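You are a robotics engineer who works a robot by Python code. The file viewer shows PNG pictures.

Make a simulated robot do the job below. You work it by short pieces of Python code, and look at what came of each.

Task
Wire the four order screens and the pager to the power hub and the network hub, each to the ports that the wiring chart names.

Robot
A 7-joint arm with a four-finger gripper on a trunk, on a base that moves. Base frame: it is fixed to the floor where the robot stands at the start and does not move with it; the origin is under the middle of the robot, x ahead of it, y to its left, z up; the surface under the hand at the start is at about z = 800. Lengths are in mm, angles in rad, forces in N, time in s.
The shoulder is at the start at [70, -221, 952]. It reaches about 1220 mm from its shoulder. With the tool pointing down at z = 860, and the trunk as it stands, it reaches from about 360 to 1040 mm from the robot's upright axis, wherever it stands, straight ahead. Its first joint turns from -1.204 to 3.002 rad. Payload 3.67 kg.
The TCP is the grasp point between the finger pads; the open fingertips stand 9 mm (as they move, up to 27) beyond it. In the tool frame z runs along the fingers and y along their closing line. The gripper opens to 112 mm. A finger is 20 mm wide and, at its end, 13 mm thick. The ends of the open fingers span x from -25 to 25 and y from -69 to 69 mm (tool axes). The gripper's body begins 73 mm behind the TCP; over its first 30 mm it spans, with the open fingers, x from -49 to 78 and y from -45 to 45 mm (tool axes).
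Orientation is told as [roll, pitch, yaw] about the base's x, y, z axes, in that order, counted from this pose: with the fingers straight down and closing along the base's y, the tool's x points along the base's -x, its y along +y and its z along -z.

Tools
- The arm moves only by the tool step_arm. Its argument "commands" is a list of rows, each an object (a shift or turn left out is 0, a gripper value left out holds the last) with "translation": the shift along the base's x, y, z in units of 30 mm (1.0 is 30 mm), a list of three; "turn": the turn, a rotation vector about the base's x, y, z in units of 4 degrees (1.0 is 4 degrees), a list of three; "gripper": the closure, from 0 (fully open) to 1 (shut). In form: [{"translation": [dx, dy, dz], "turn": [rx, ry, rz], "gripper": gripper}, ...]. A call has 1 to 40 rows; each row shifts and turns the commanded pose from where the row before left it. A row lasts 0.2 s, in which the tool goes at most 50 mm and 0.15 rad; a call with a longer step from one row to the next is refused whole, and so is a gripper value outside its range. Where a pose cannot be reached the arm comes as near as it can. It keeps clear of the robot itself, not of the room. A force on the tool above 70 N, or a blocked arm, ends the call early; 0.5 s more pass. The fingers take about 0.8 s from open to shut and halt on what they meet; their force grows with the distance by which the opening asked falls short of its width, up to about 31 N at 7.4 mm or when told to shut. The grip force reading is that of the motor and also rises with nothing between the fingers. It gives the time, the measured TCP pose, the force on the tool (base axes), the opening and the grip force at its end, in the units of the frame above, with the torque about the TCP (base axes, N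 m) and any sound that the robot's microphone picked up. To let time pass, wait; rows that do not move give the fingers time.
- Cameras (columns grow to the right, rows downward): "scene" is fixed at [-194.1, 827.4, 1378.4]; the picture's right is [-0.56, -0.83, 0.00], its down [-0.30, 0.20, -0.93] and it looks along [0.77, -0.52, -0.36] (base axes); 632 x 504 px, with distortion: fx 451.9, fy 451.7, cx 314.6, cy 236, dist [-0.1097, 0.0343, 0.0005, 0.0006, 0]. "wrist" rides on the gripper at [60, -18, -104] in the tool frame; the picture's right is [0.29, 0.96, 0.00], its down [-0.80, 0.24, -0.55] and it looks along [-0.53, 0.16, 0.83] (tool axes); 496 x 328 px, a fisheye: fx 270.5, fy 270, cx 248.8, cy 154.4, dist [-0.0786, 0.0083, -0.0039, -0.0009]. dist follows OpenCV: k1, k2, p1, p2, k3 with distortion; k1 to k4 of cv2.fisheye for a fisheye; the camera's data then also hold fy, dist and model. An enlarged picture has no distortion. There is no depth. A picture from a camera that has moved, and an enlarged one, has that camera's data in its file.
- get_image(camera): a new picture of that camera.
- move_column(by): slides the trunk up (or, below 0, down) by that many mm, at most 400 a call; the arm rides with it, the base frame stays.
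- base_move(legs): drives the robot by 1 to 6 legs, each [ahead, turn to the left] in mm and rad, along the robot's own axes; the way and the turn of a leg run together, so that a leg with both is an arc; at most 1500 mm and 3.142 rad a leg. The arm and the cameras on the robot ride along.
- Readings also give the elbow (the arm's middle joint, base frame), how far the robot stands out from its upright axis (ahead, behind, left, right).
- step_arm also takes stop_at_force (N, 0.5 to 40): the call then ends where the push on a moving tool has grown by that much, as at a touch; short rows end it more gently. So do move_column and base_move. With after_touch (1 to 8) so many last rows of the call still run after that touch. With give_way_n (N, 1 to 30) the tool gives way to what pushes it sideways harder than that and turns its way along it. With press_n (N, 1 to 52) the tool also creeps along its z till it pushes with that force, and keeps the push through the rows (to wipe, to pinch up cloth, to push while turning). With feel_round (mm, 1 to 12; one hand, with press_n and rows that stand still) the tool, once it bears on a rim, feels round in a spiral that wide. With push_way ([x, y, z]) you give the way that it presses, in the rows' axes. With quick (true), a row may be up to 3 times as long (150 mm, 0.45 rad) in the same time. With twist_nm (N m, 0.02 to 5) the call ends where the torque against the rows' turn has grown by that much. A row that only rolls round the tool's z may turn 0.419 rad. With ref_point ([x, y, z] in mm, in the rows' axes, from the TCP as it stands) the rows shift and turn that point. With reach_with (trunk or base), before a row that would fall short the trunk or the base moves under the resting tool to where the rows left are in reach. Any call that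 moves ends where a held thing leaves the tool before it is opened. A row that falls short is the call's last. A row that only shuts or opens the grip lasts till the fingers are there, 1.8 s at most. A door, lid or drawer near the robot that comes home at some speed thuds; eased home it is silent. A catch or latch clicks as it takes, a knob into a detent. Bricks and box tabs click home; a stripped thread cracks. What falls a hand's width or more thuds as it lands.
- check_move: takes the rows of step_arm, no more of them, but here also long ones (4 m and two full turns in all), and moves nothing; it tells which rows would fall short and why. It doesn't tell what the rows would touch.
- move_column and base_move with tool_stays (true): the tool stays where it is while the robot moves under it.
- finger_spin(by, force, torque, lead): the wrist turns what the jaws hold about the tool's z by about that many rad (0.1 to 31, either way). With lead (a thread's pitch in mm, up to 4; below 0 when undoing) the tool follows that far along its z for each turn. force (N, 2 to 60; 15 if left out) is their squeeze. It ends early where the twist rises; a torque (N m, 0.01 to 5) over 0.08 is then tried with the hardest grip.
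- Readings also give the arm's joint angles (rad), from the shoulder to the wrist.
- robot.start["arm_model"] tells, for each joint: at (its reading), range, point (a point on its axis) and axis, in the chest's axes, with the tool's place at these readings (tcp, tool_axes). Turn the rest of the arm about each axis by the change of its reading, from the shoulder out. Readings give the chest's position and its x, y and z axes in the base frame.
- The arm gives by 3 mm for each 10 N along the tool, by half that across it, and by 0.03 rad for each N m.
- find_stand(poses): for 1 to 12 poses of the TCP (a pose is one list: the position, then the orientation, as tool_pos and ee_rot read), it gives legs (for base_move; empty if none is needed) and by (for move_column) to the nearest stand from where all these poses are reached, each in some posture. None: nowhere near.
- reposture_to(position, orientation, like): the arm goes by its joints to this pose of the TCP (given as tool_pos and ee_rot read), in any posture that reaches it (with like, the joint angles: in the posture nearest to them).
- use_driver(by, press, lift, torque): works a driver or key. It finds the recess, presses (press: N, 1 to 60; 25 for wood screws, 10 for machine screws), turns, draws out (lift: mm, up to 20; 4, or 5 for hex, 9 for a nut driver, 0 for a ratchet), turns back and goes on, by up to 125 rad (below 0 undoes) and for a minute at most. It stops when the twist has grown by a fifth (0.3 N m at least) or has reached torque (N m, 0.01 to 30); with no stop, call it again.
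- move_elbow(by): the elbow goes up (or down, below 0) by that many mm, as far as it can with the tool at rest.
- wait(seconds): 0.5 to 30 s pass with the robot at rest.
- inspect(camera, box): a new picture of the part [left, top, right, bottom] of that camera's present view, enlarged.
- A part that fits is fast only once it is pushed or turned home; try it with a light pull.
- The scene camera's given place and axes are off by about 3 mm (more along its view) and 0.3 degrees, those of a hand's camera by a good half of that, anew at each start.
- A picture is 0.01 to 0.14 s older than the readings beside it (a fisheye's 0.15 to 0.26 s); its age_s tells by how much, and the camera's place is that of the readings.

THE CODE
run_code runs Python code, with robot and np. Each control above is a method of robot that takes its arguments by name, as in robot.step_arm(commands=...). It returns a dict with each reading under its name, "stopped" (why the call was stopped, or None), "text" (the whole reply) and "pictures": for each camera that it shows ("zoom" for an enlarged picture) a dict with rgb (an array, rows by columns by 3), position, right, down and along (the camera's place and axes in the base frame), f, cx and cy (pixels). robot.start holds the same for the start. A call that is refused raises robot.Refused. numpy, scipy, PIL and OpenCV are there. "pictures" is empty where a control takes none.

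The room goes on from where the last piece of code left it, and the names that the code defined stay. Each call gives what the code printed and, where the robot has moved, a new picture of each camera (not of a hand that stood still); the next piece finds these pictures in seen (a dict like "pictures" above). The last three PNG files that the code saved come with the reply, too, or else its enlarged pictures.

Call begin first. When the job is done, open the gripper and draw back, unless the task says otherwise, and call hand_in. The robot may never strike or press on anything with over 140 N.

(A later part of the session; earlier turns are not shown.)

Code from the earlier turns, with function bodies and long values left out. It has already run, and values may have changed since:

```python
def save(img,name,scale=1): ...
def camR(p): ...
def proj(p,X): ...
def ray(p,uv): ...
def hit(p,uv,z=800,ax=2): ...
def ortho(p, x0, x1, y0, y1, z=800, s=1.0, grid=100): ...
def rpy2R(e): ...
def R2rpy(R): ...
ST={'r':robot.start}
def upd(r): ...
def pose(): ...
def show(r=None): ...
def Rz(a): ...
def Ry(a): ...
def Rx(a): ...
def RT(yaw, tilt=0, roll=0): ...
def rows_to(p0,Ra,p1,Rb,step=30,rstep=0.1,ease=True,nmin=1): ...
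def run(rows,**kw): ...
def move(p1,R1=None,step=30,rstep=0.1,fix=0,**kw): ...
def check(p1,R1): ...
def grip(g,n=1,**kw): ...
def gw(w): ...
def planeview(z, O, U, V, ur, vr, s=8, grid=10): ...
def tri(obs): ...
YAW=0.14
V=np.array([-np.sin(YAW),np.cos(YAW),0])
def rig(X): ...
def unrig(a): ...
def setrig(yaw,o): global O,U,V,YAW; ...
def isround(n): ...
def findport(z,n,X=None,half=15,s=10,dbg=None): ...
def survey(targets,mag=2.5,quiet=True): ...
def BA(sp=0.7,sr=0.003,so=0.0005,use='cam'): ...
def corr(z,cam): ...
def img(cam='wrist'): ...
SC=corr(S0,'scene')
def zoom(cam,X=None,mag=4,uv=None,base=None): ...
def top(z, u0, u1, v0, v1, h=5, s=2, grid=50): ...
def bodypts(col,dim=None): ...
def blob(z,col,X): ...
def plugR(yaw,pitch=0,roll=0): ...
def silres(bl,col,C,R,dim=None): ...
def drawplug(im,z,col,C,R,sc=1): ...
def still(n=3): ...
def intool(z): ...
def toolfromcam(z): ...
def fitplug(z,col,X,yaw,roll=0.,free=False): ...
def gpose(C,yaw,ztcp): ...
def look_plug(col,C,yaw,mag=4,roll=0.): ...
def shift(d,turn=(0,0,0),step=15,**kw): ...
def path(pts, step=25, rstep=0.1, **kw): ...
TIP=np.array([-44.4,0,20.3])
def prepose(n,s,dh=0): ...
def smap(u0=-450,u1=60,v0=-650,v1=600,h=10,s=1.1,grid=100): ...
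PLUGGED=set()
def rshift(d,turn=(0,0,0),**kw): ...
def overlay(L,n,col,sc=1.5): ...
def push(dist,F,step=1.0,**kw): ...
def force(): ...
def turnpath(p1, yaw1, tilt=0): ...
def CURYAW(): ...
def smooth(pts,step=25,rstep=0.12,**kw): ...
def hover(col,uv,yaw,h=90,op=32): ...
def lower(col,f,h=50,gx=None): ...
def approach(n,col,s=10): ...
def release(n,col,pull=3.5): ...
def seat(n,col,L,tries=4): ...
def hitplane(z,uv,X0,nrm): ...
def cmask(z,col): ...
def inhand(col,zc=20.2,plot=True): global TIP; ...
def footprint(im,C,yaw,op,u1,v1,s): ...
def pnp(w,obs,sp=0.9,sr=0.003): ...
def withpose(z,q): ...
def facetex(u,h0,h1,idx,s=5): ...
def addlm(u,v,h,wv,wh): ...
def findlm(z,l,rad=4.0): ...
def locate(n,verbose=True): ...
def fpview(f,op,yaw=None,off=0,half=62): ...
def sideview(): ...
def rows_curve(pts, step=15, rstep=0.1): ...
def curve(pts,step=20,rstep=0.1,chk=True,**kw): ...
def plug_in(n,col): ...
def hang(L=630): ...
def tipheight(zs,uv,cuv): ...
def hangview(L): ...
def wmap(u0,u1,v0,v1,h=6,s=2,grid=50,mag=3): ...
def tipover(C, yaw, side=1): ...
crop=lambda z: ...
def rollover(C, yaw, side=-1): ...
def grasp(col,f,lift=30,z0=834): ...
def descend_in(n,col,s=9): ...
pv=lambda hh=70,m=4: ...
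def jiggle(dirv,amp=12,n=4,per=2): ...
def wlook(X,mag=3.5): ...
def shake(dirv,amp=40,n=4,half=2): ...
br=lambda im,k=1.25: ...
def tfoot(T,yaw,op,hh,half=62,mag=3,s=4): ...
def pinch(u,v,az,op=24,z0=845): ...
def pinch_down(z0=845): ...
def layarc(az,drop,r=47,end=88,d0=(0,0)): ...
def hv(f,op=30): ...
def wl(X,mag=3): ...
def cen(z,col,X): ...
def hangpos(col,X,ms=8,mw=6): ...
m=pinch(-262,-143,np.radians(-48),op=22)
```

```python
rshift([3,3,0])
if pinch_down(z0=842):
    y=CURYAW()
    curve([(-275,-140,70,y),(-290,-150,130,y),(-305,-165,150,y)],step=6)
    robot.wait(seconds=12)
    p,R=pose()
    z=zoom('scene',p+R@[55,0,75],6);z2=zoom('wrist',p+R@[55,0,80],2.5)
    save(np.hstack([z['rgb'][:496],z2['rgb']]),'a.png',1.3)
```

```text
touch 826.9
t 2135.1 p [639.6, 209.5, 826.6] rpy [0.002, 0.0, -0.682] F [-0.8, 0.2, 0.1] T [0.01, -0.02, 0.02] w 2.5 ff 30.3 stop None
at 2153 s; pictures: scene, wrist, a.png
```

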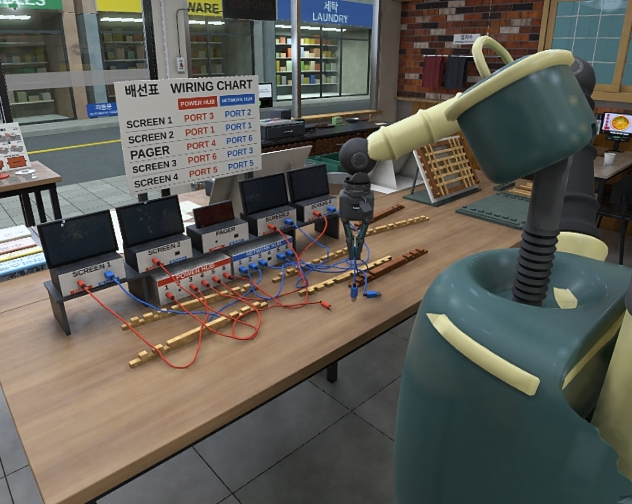

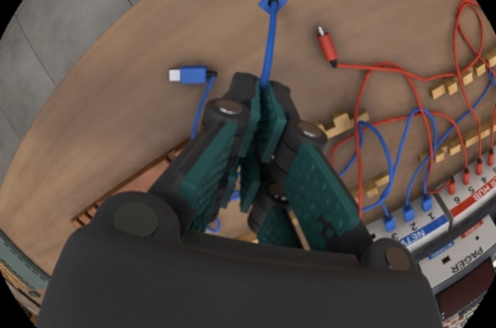

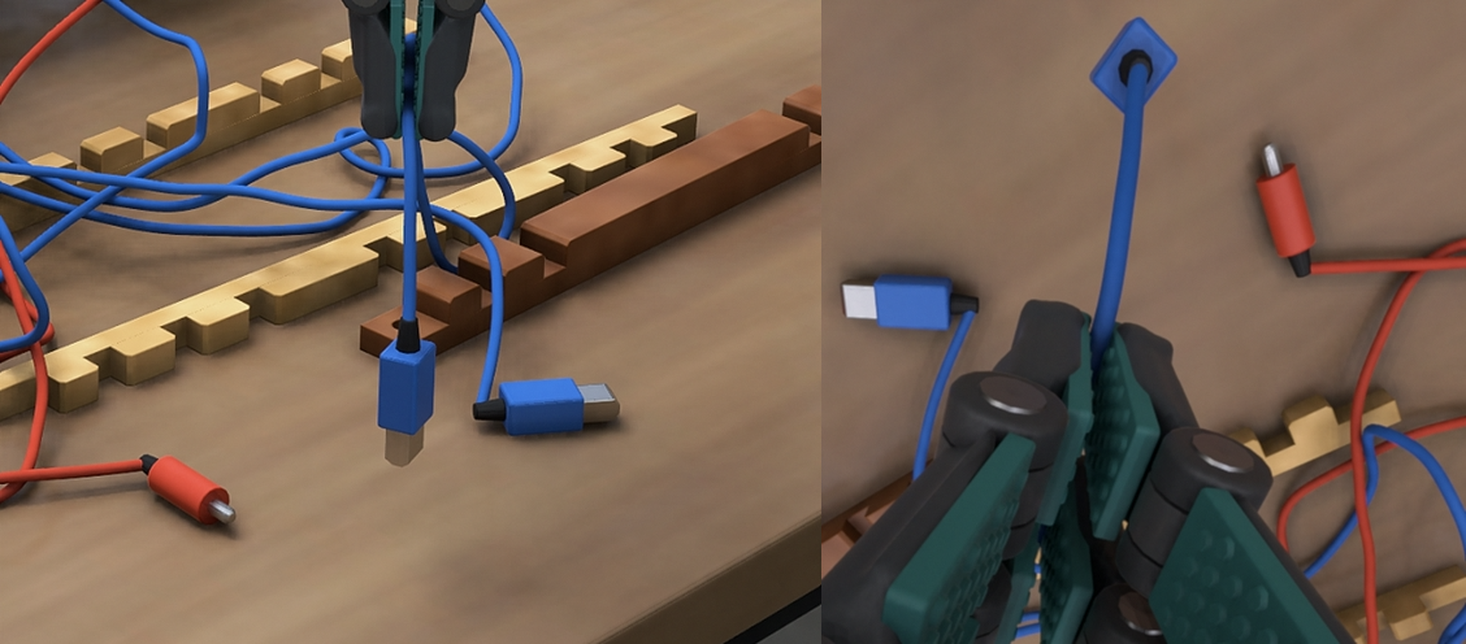

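```python
z=zoom('scene',unrig([-200,-260,20]),5.5);z1=zoom('scene',unrig([-215,-250,20]),12)
save(z['rgb'],'a.png',2);save(z1['rgb'],'b.png',1.6)
A=top(SC,-330,-40,-600,0,12,2,50);B=top([z,zoom('scene',unrig([-200,-100,20]),4),zoom('scene',unrig([-200,-450,20]),4)],-330,-40,-600,0,12,2,50)
save(np.vstack([A,B]),'c.png');show()
```

```text
t 2141.0 p [598.7, 176.5, 951.1] rpy [0.002, 0.0, -0.682] F [0.2, -0.9, 0.2] T [0.02, -0.01, 0.0] w 2.5 ff 30.8 stop None
at 2153 s; pictures: a.png, b.png, c.png
```

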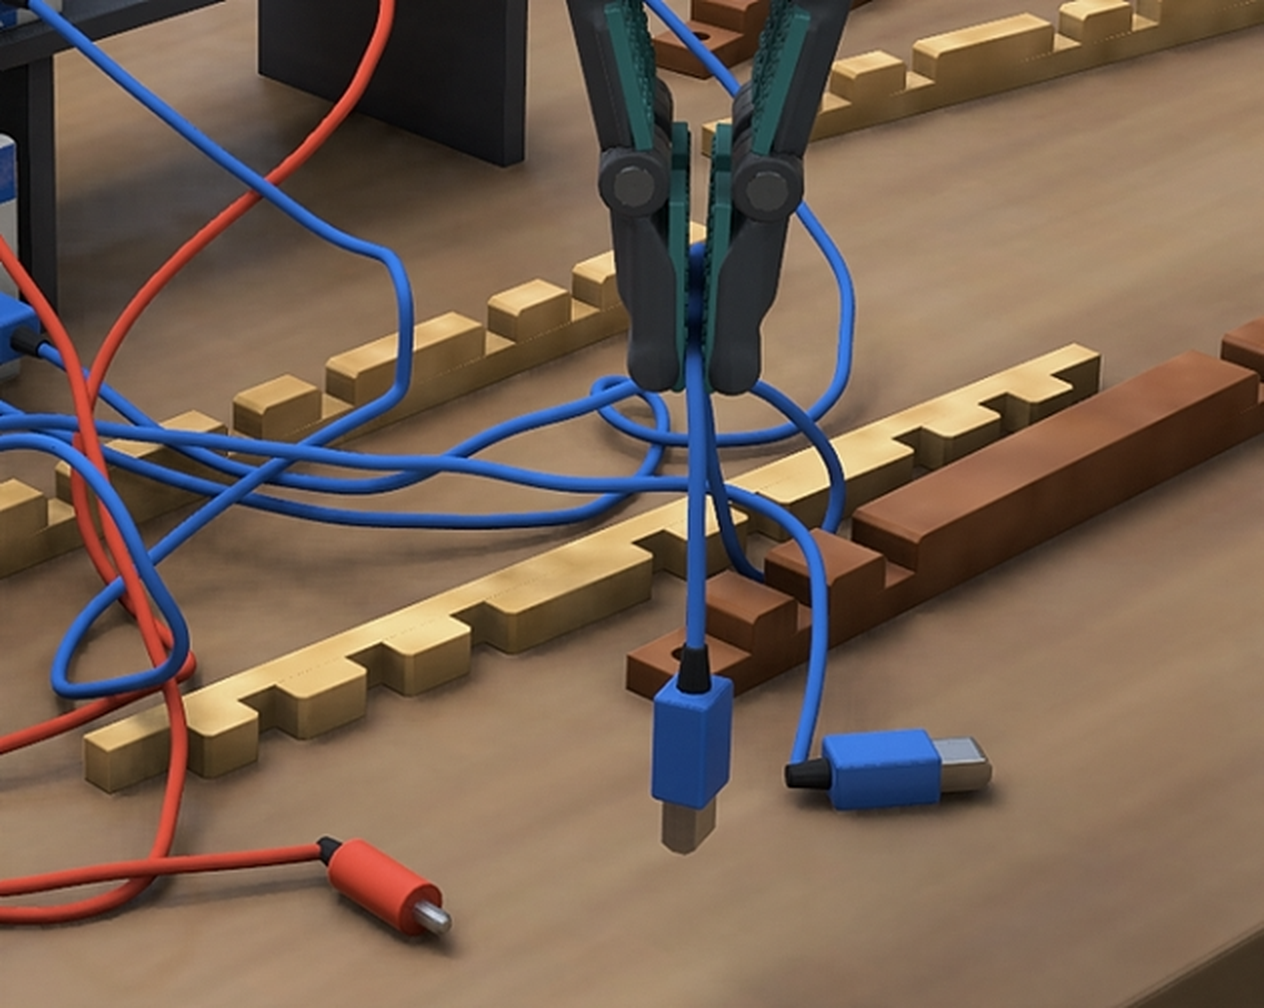

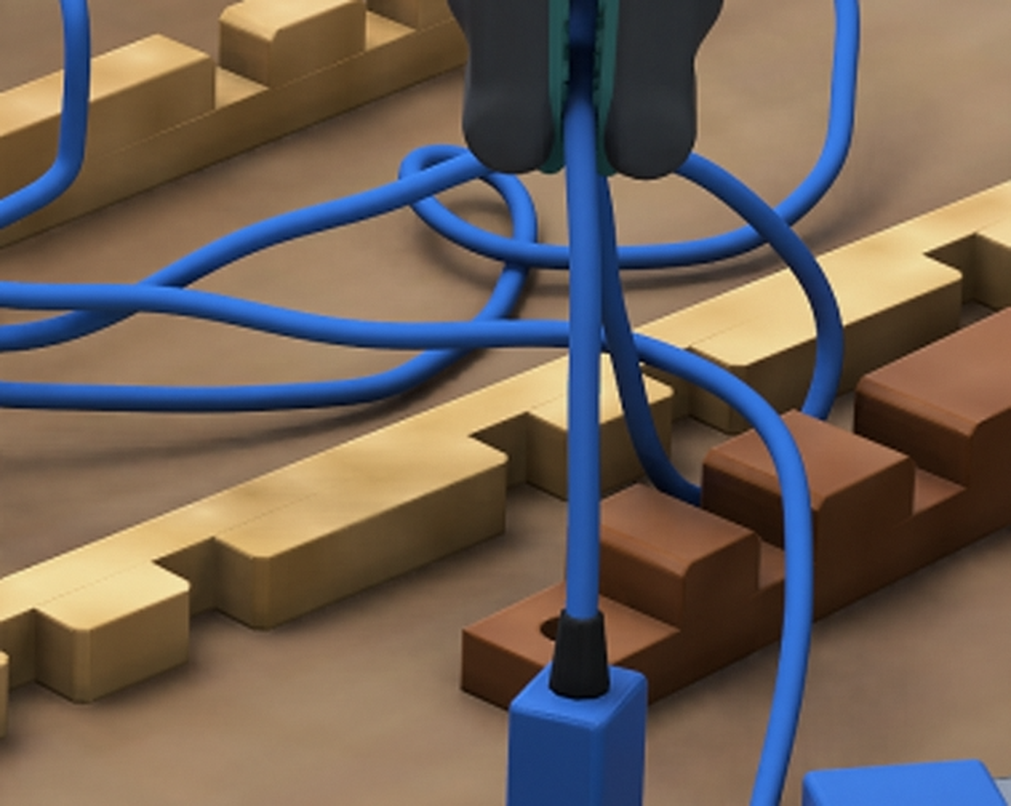

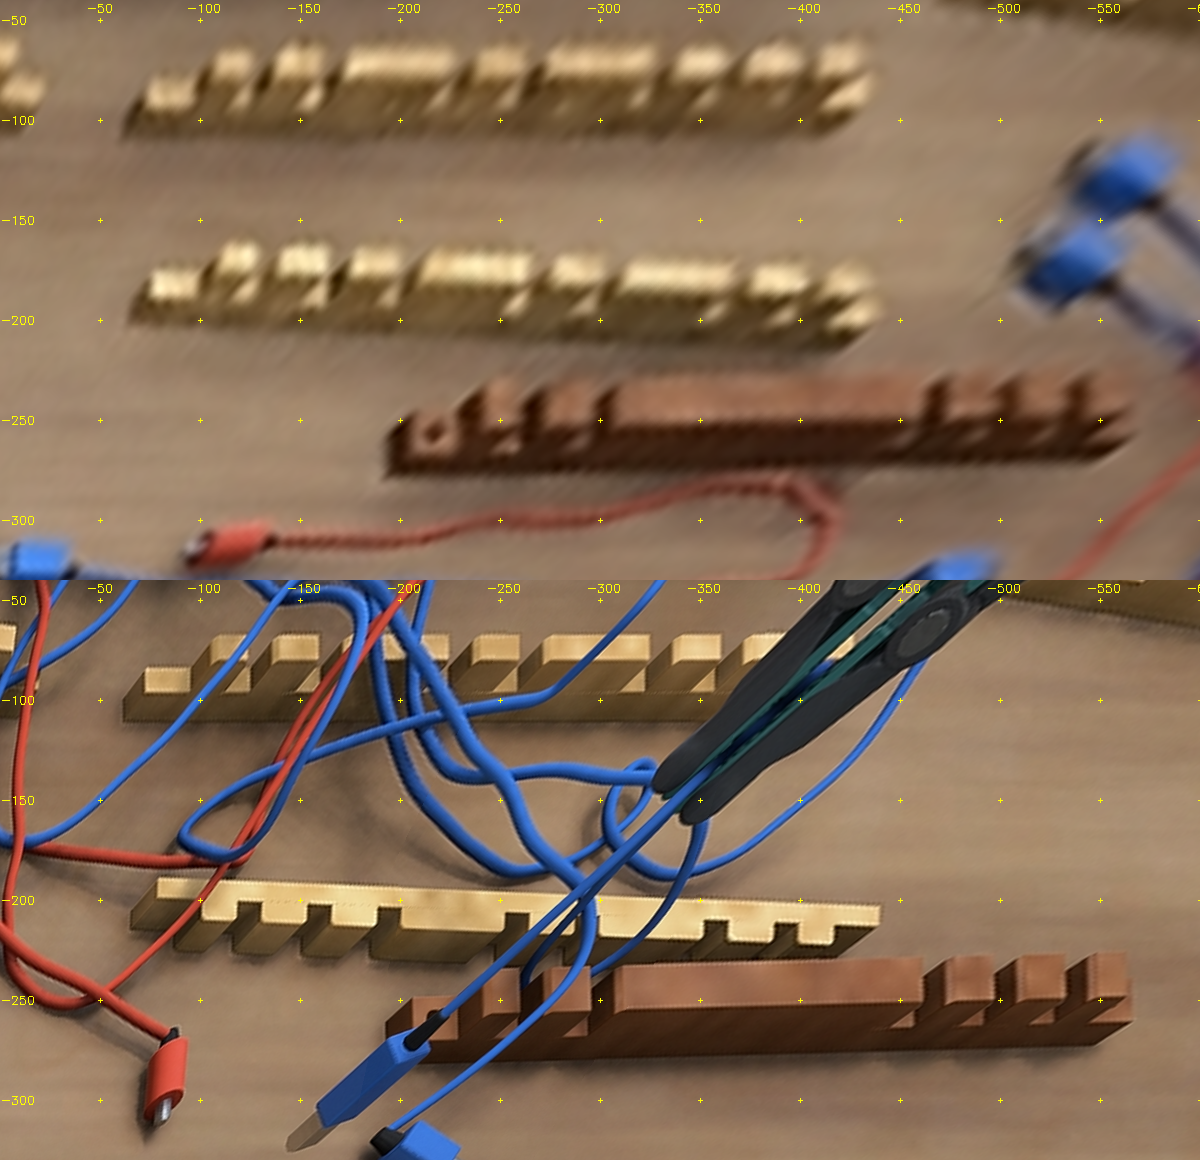

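```python
p,R=pose();z=zoom('scene',p+R@[55,0,75],6);z2=zoom('wrist',p+R@[55,0,80],2.5)
X,res=tri([(z,np.array([409/1.3,325/1.3])),(z2,np.array([1136/1.3-632,70/1.3]))]);X=rig(X);print(X,res,rig(p))
T=tipheight(z,np.array([400/1.3,465/1.3]),X[:2]);print(T)
layarc(np.radians(24),T[2]+2,r=47,d0=(-385-X[0],-120-X[1]))
z=zoom('scene',unrig([-330,-130,20]),5);save(z['rgb'],'a.png',1.6);print(rig(pose()[0]))
```

```text
[-349.3  -119.46   80.92] [0.75, 0.75] [-304.93 -166.95  151.1 ]
[-347.86 -118.17   31.9 ]
[-298.31 -149.16   79.  ]
at 2168 s; pictures: scene, wrist, a.png
```

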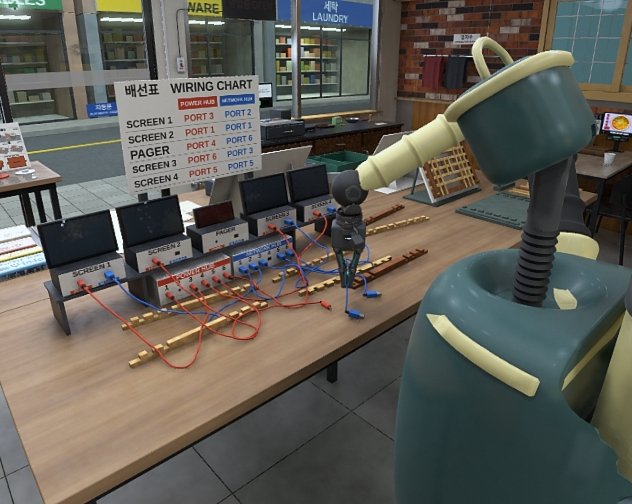

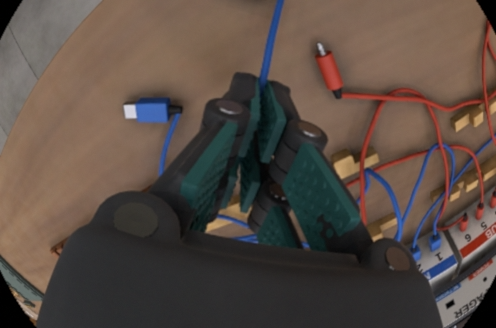

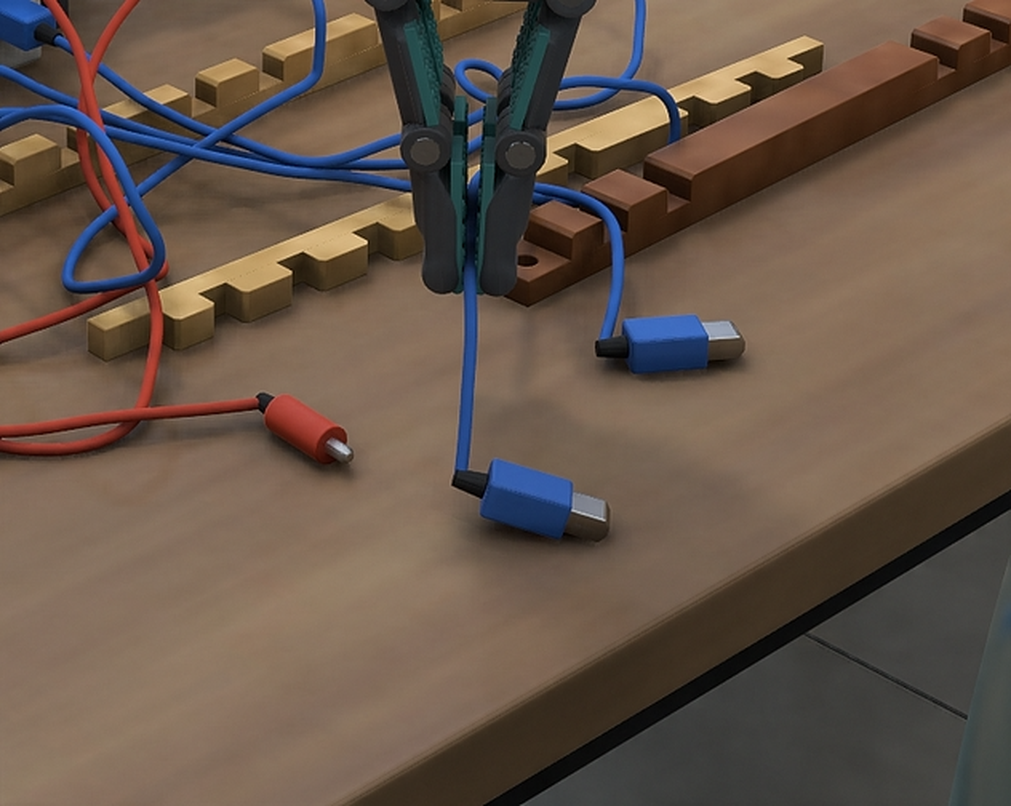

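```python
a1=zoom('scene',unrig([-360,-110,10]),16)['rgb']
rshift([4,0,-14],step=2)
a2=zoom('scene',unrig([-360,-110,10]),16)['rgb'];a3=zoom('scene',unrig([-325,-215,7]),16)['rgb']
save(np.hstack([a1,a2,a3]),'a.png')
```

```text
at 2171 s; pictures: scene, wrist, a.png
```

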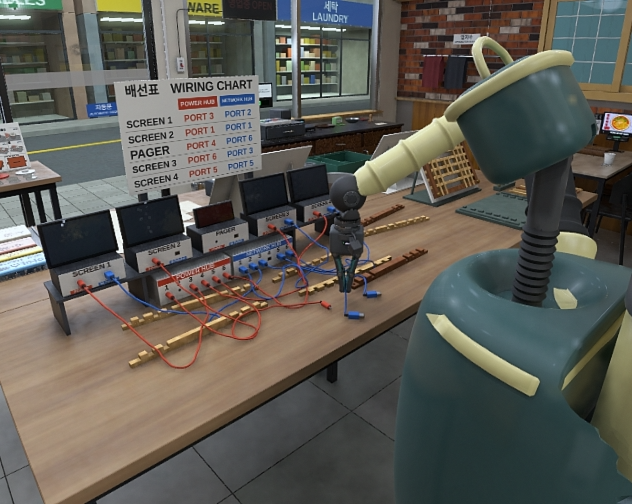

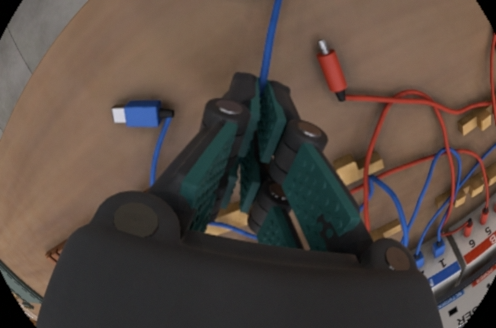

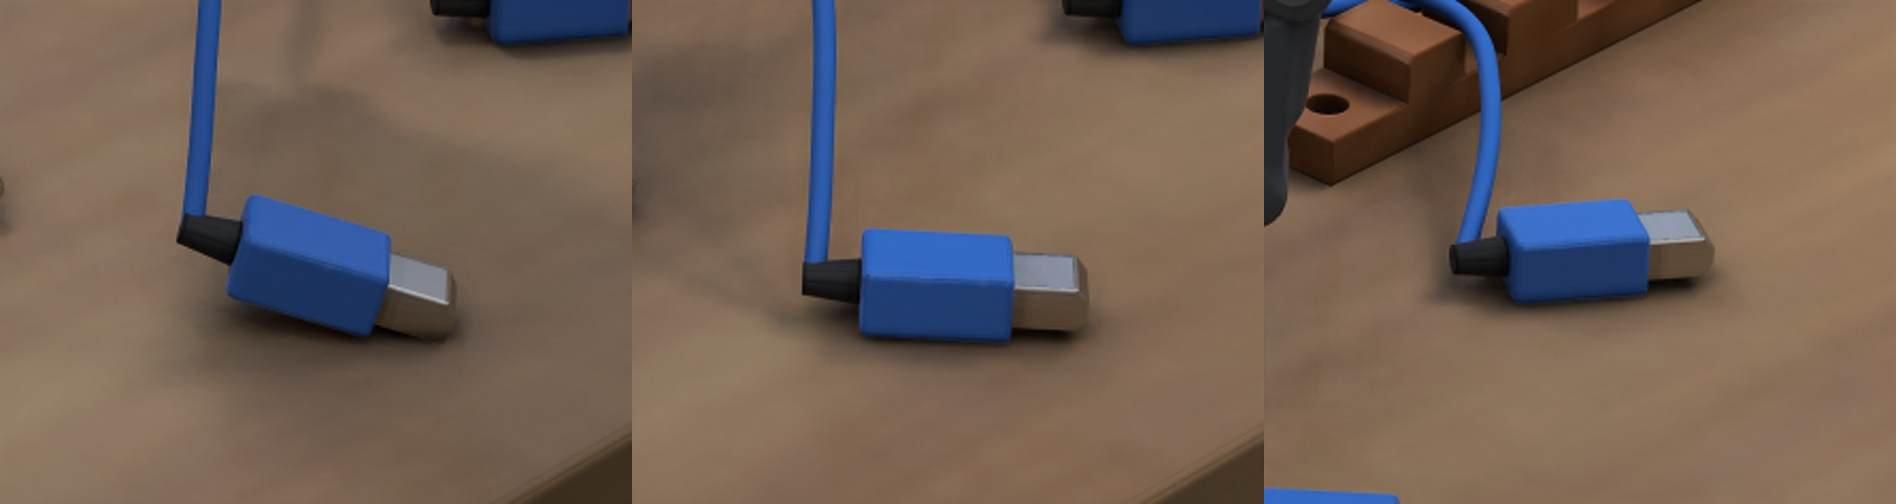

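```python
rshift([20,-29,-3],step=3)
a1=zoom('scene',unrig([-310,-160,20]),5)['rgb']
grip(gw(30));rshift([0,0,60],step=8)
a2=zoom('scene',unrig([-280,-180,30]),4)['rgb']
save(np.hstack([a1,a2]),'b.png',1.2)
curve([(-310,-150,210,YAW-0.3)],step=15);grip(0)
m=wmap(-430,-130,-340,20,h=7,s=3.2);save(m,'a.png')
```

```text
at 2181 s; pictures: scene, wrist, b.png, a.png
```

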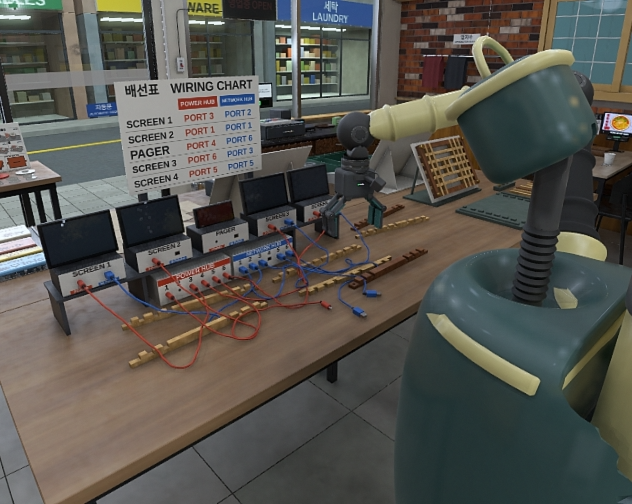

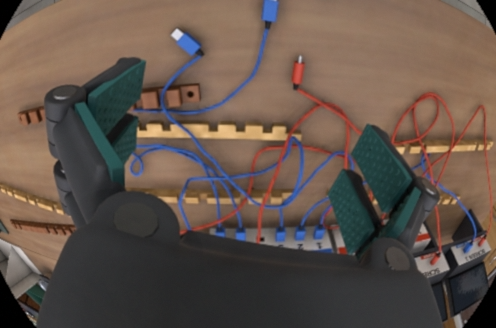

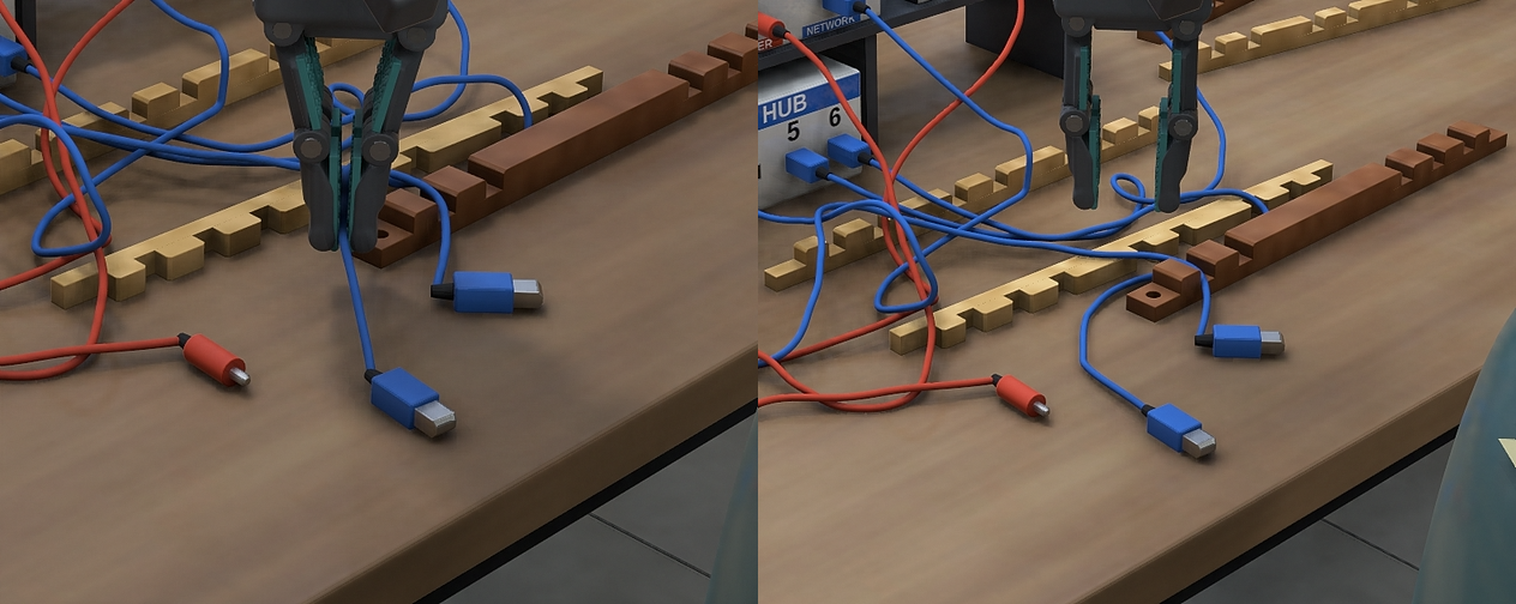

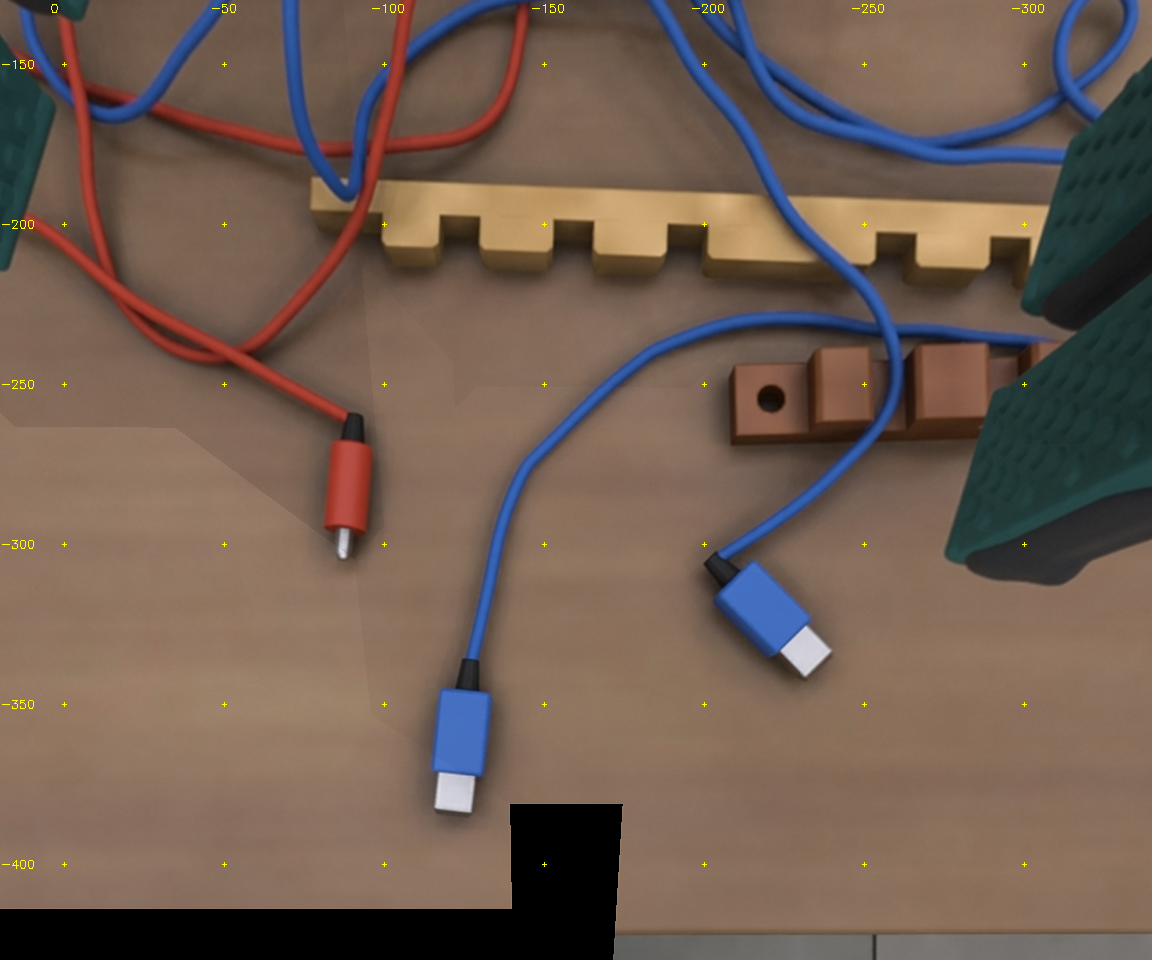

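```python
grip(gw(50))
yw=YAW+np.radians(156)
curve([(-280,-110,170,YAW+1.2),(-261,-94,110,yw),(-261,-94,70,yw)],step=18,rstep=0.14)
grip(gw(29))
im=tfoot((-260.8,-94.3),yw,29,6,s=6);save(im,'a.png');print(ST['r']['joint angles'])
```

```text
tool by camera [-261.96  -90.77   69.5 ] by reading [-261.57  -92.86   68.9 ]
[2.136, 0.763, 1.21, 2.121, -1.203, -1.408, -1.501]
at 2189 s; pictures: scene, wrist, a.png
```

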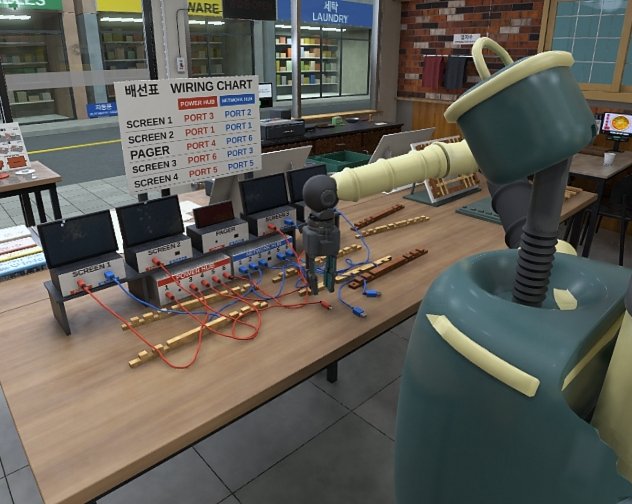

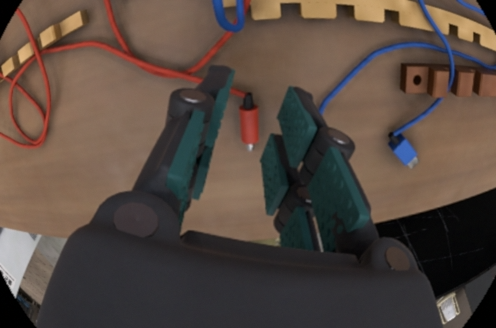

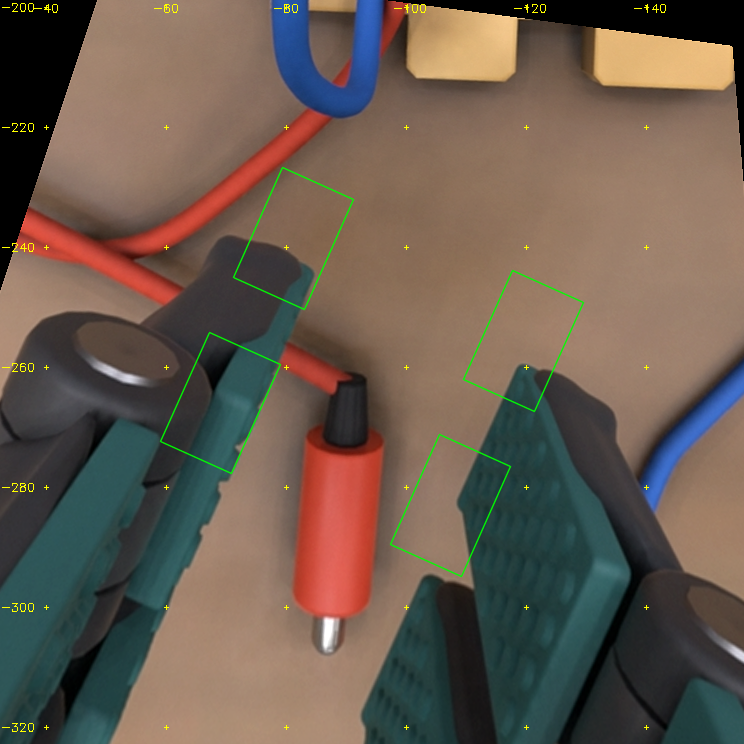

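```python
rshift([-0.4,-3,0]);p,R=pose();shift([0,0,838-p[2]],step=6,stop_at_force=3)
r=upd(robot.step_arm(commands=[dict(translation=[0,0,-0.8/30])]*18,stop_at_force=2.5));show()
p,R=pose();w0=zoom('wrist',p+R@[-10,0,24],3)
if p[2]<829:
    shift([0,0,1.5]);p,R=pose()
    shift(R@np.array([0,0,0])+2.0*V,(0,0,0.2))
    r=upd(robot.step_arm(commands=[dict(translation=[0,0,-0.7/30])]*8,stop_at_force=2.5))
    p,R=pose();w=zoom('wrist',p+R@[-10,0,24],3);print(p)
    grip(1,1);still(1);show()
    shift([0,0,30]);h=inhand('r')
    save(np.hstack([br(w0['rgb']),br(w['rgb']),h['im']]),'a.png')
else: save(w0['rgb'],'a.png')
```

```text
t 2195.3 p [630.5, 253.0, 827.1] rpy [0.0, -0.001, 2.871] F [-0.1, -0.3, -0.3] T [0.06, 0.01, 0.0] w 28.8 ff 0.1 stop stopped in row 17: the force on the tool changed by as much as was asked; the commanded pose now lies on the row's line, as far along as the tool got
[630.3 254.5 826.7]
t 2199.6 p [629.8, 254.7, 826.4] rpy [-0.001, -0.002, 3.071] F [1.5, -1.0, 0.7] T [-0.02, 0.01, 0.0] w 12.9 ff 31.0 stop None
in hand: front x -37.8, right edge y 5.8, width 12.9 TIP [-47.5   0.   20.2]
at 2201 s; pictures: scene, wrist, a.png
```

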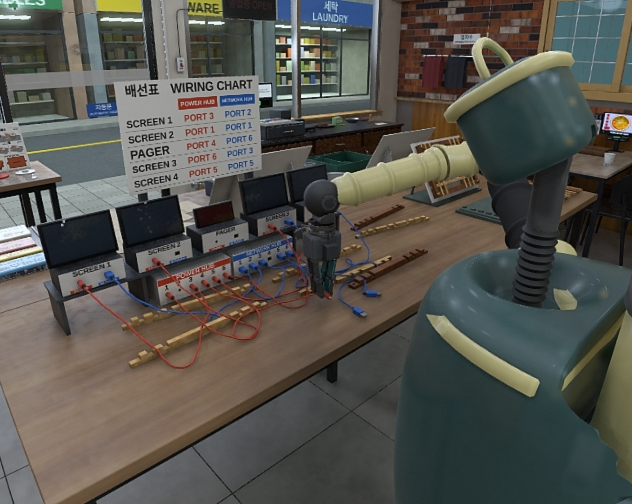

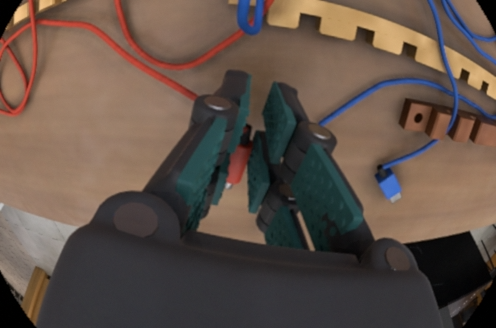

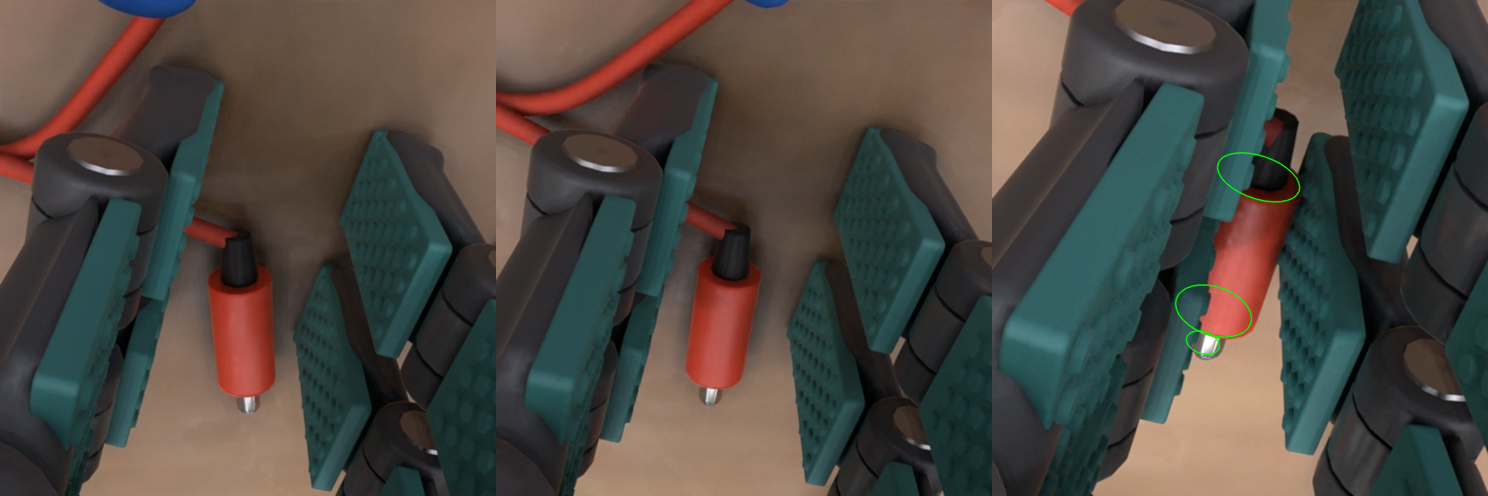

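```python
y=CURYAW();ims=[]
curve([(-255,-60,130,y),(-240,10,210,y-0.7)],step=12,rstep=0.1);ims.append(zoom('scene',unrig([-180,80,80]),3)['rgb'])
curve([(-230,70,300,y-1.7)],step=10,rstep=0.1);ims.append(zoom('scene',unrig([-180,80,80]),3)['rgb'])
curve([(-190,80,380,YAW)],step=10,rstep=0.12);ims.append(zoom('scene',unrig([-180,80,110]),3)['rgb'])
save(np.hstack(ims),'a.png');print(ST['r']['joint angles'])
```

```text
[2.688, 0.164, 0.859, 1.466, -0.447, -1.492, 0.777]
at 2213 s; pictures: scene, wrist, a.png
```

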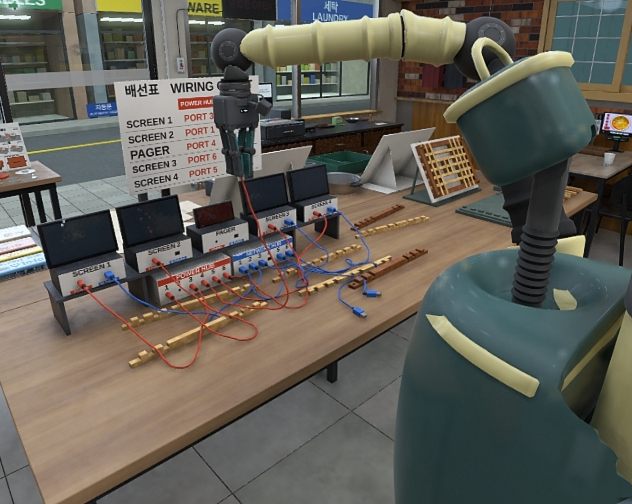

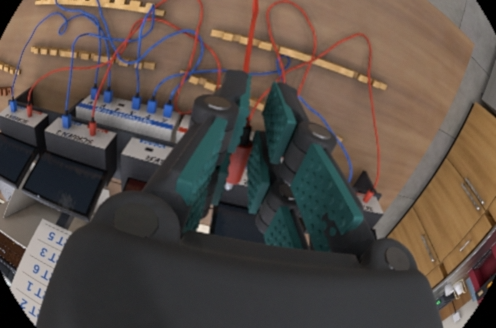

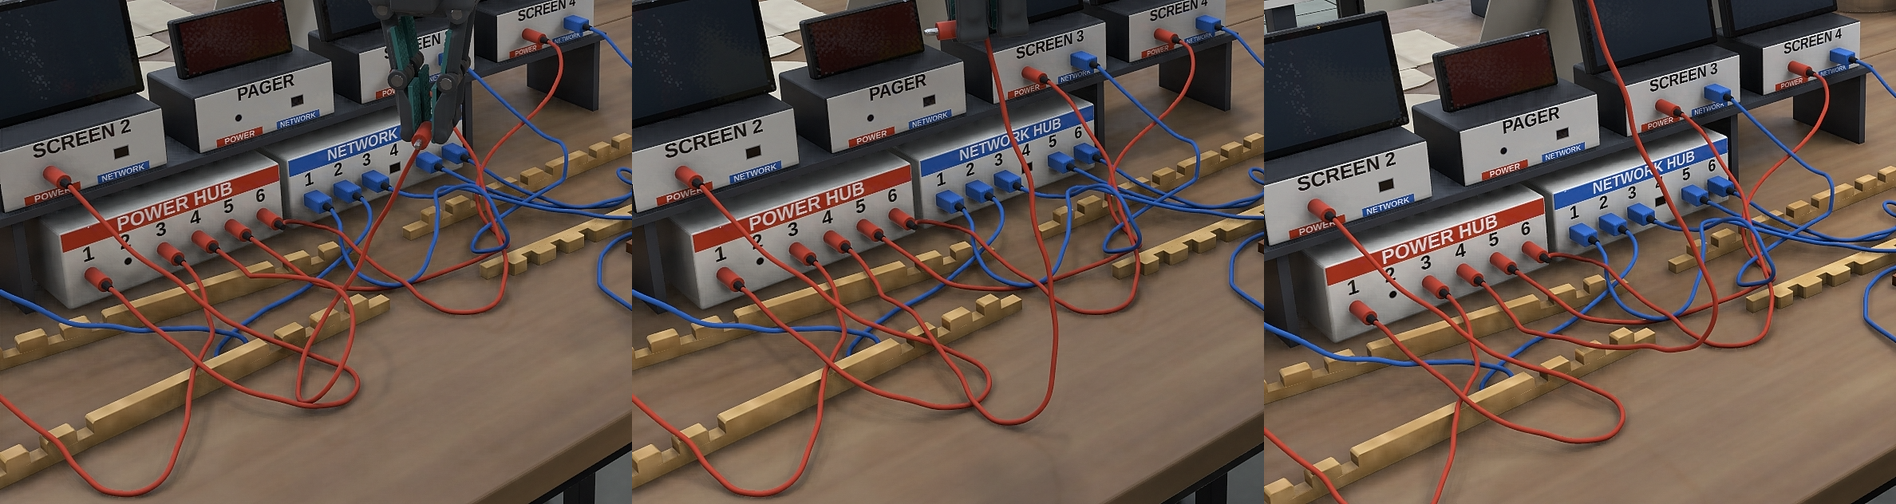

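```python
r=upd(robot.move_elbow(by=-60));print(r['joint angles'])
h2=inhand('r');TIP[1]=0.4
n='PGp';a=rig(prepose(n,40,25))
curve([(a[0]-70,a[1]+15,290,YAW),(a[0]-25,a[1],215,YAW),(*a,YAW)],step=12);move(prepose(n,16,0),RT(YAW),step=12,fix=1)
z=zoom('scene',unrig([-150,30,70]),3)
h2=inhand('r');TIP[1]=0.4
save(np.hstack([z['rgb'][:496],h2['im']]),'a.png',1.3)
```

```text
[2.487, 0.284, 1.182, 1.468, -0.71, -1.627, 0.986]
in hand: front x -37.8, right edge y 5.8, width 12.9 TIP [-47.52   0.    20.2 ]
in hand: front x -37.8, right edge y 5.8, width 12.9 TIP [-47.54   0.    20.2 ]
at 2222 s; pictures: scene, wrist, a.png
```

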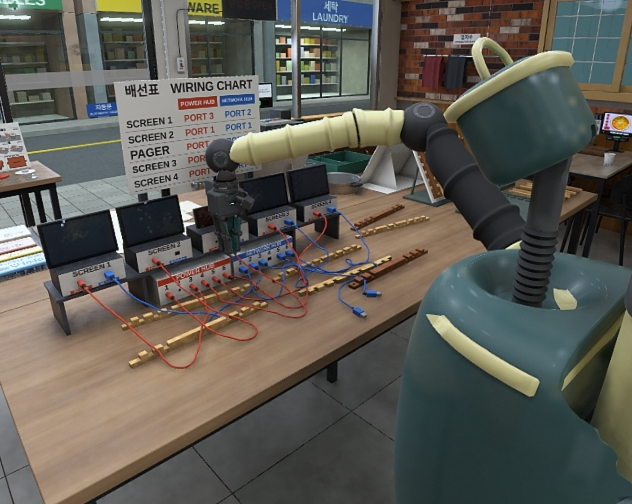

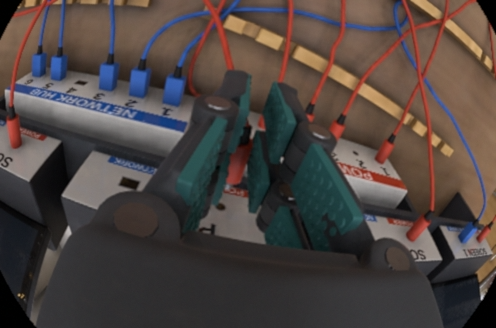

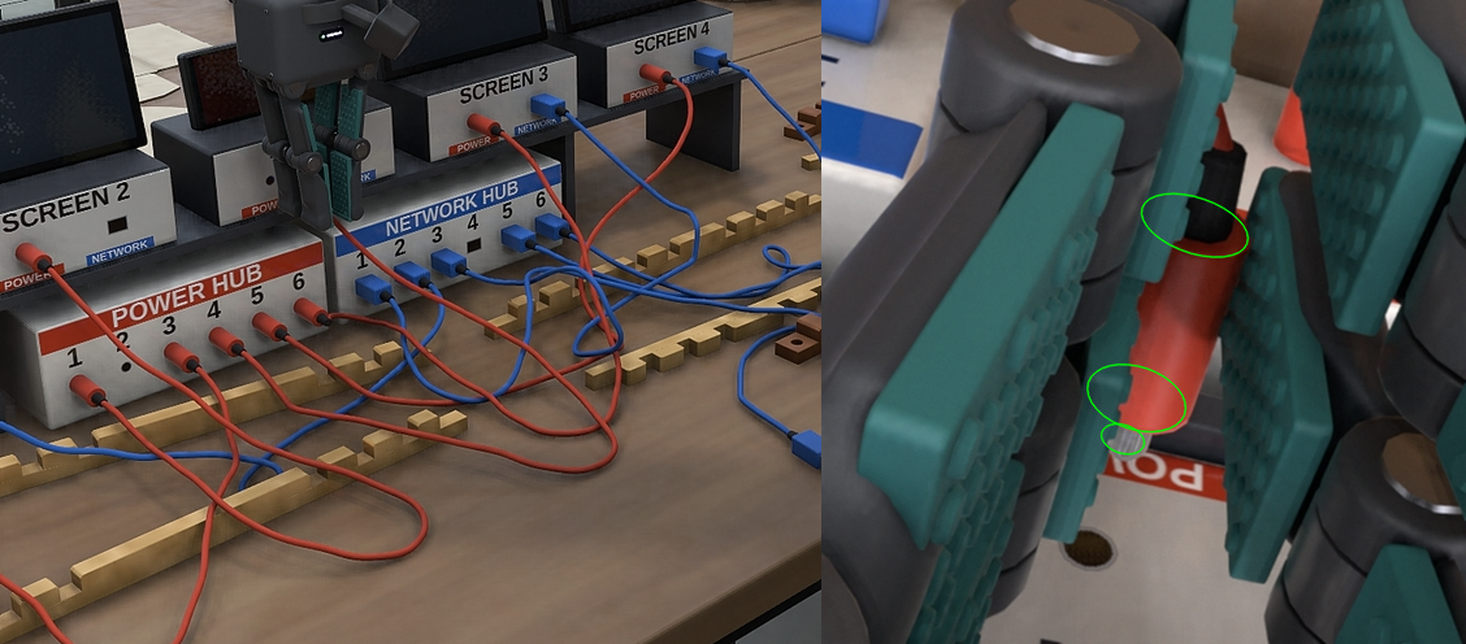

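```python
TIP[1]=0.6
L,ok=plug_in('PGp','r');print(len(PLUGGED),PLUGGED)
```

```text
tip-port [-17.19   0.2    0.09] rot [4. 0. 4.] holes 3 marks 22 res 2.2 dcam [-0.53 -1.36  1.91]
tip-port [-4.   -0.42 -0.51] rot [3. 0. 4.] holes 4 marks 23 res 3.4 dcam [-0.89 -0.2   0.56]
push: rig [-21.17  29.7  141.2 ] F [-2.1 -1.8 -0.8] | stopped in row 14: the force on the tool changed b | []
tip-port [ 4.96  0.35 -0.07] rot [1. 4. 0.] holes 4 marks 23 res 1.8 dcam [-1.09 -0.95 -0.21]
push: rig [-17.82  31.09 141.2 ] F [-11.7   -2.32   0.8 ] |  | ['heard: snap']
tip-port [ 9.99  0.36 -0.11] rot [ 0. 10. -0.] holes 4 marks 26 res 2.0 dcam [ 0.43  0.44 -0.19]
pull test F [ 7.81  0.1  -0.1 ] depth before/after 10.0 9.7
PGp DONE
18 {'S1n', 'S4n', 'S3p', 'P1', 'S4p', 'S3n', 'P6', 'P5', 'S2p', 'N5', 'N2', 'S1p', 'P3', 'N3', 'N1', 'PGp', 'N6', 'P4'}
at 2240 s; pictures: scene, wrist, a.png
```

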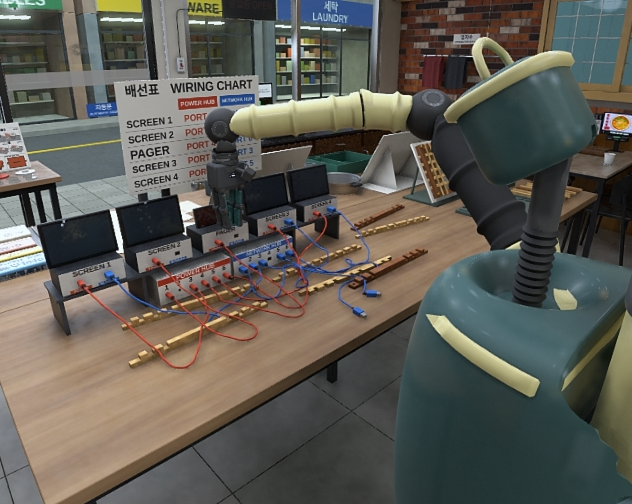

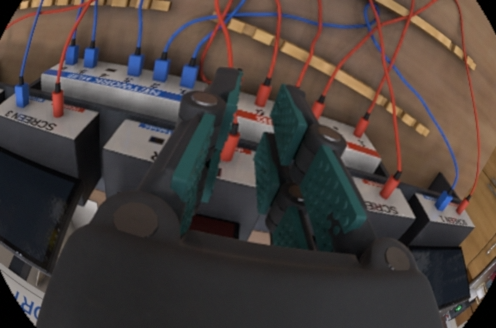

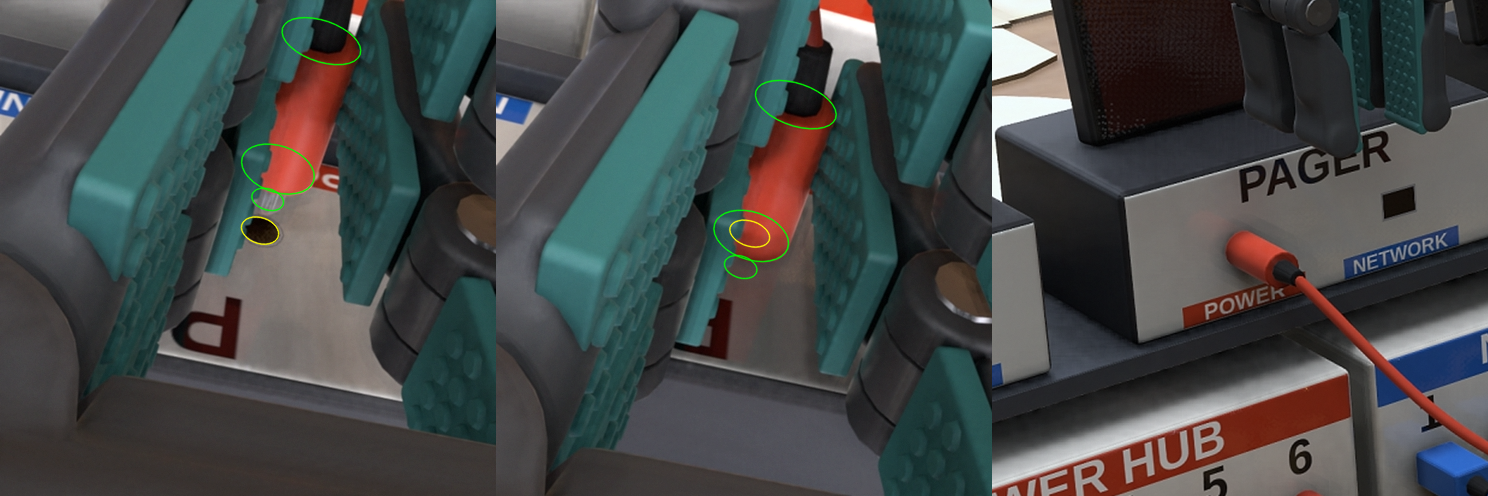

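```python
print([ (j.get('range')) for j in robot.start['arm_model']['joints']] if 'joints' in robot.start['arm_model'] else robot.start['arm_model'])
curve([(-110,10,260,YAW),(-250,-150,230,YAW+1.2),(-305,-205,170,YAW+3.0)],step=25,rstep=0.14);grip(gw(60))
print(ST['r']['joint angles'],ST['r']["joints allow a turn about the tool's z of"])
p,R=pose();print(check(unrig([-307,-207,27]),RT(YAW+np.radians(225)))[:300])
```

```text
{'at': [2.95659, 0.05934, 0.42865, 1.25926, -0.13247, -1.73381, 0.39148], 'range': [[-1.15192, 2.96706], [-0.40143, 2.56563], [-2.56563, 2.56563], [0.03491, 2.51327], [-2.86234, 2.86234], [-2.00713, 2.00713], [-3.00197, 3.00197]], 'point': [[69.9, -135.9, 0.1], [69.9, -221.3, 0.1], [98.5, -230.5, 153.2], [198.1, -236.8, 505.2], [334.4, -185.6, 566.2], [632.0, -62.6, 620.0], [632.1, -62.6, 565.0]], 'axis': [[0.0, -1.0, 0.0002], [0.983, 0.0, -0.1838], [0.1834, -0.059, 0.9813], [-0.3987, 0.9079, 0.1292], [0.9115, 0.3768, 0.1647], [0.3819, -0.9242, 0.0011], [0.0026, -0.0001, -1.0]], 'slides': [False, False, False, False, False, False, False], 'tcp': [632.5, -62.6, 398.5], 'tool_axes': [[-1.0, -0.0004, -0.0026], [-0.0004, 1.0, -0.0001], [0.0026, -0.0001, -1.0]]}
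[2.166, 1.019, 1.414, 2.154, -1.127, -1.695, -1.906] [5.411, -1.047]
every row is in reach
at 2247 s; pictures: scene, wrist
```

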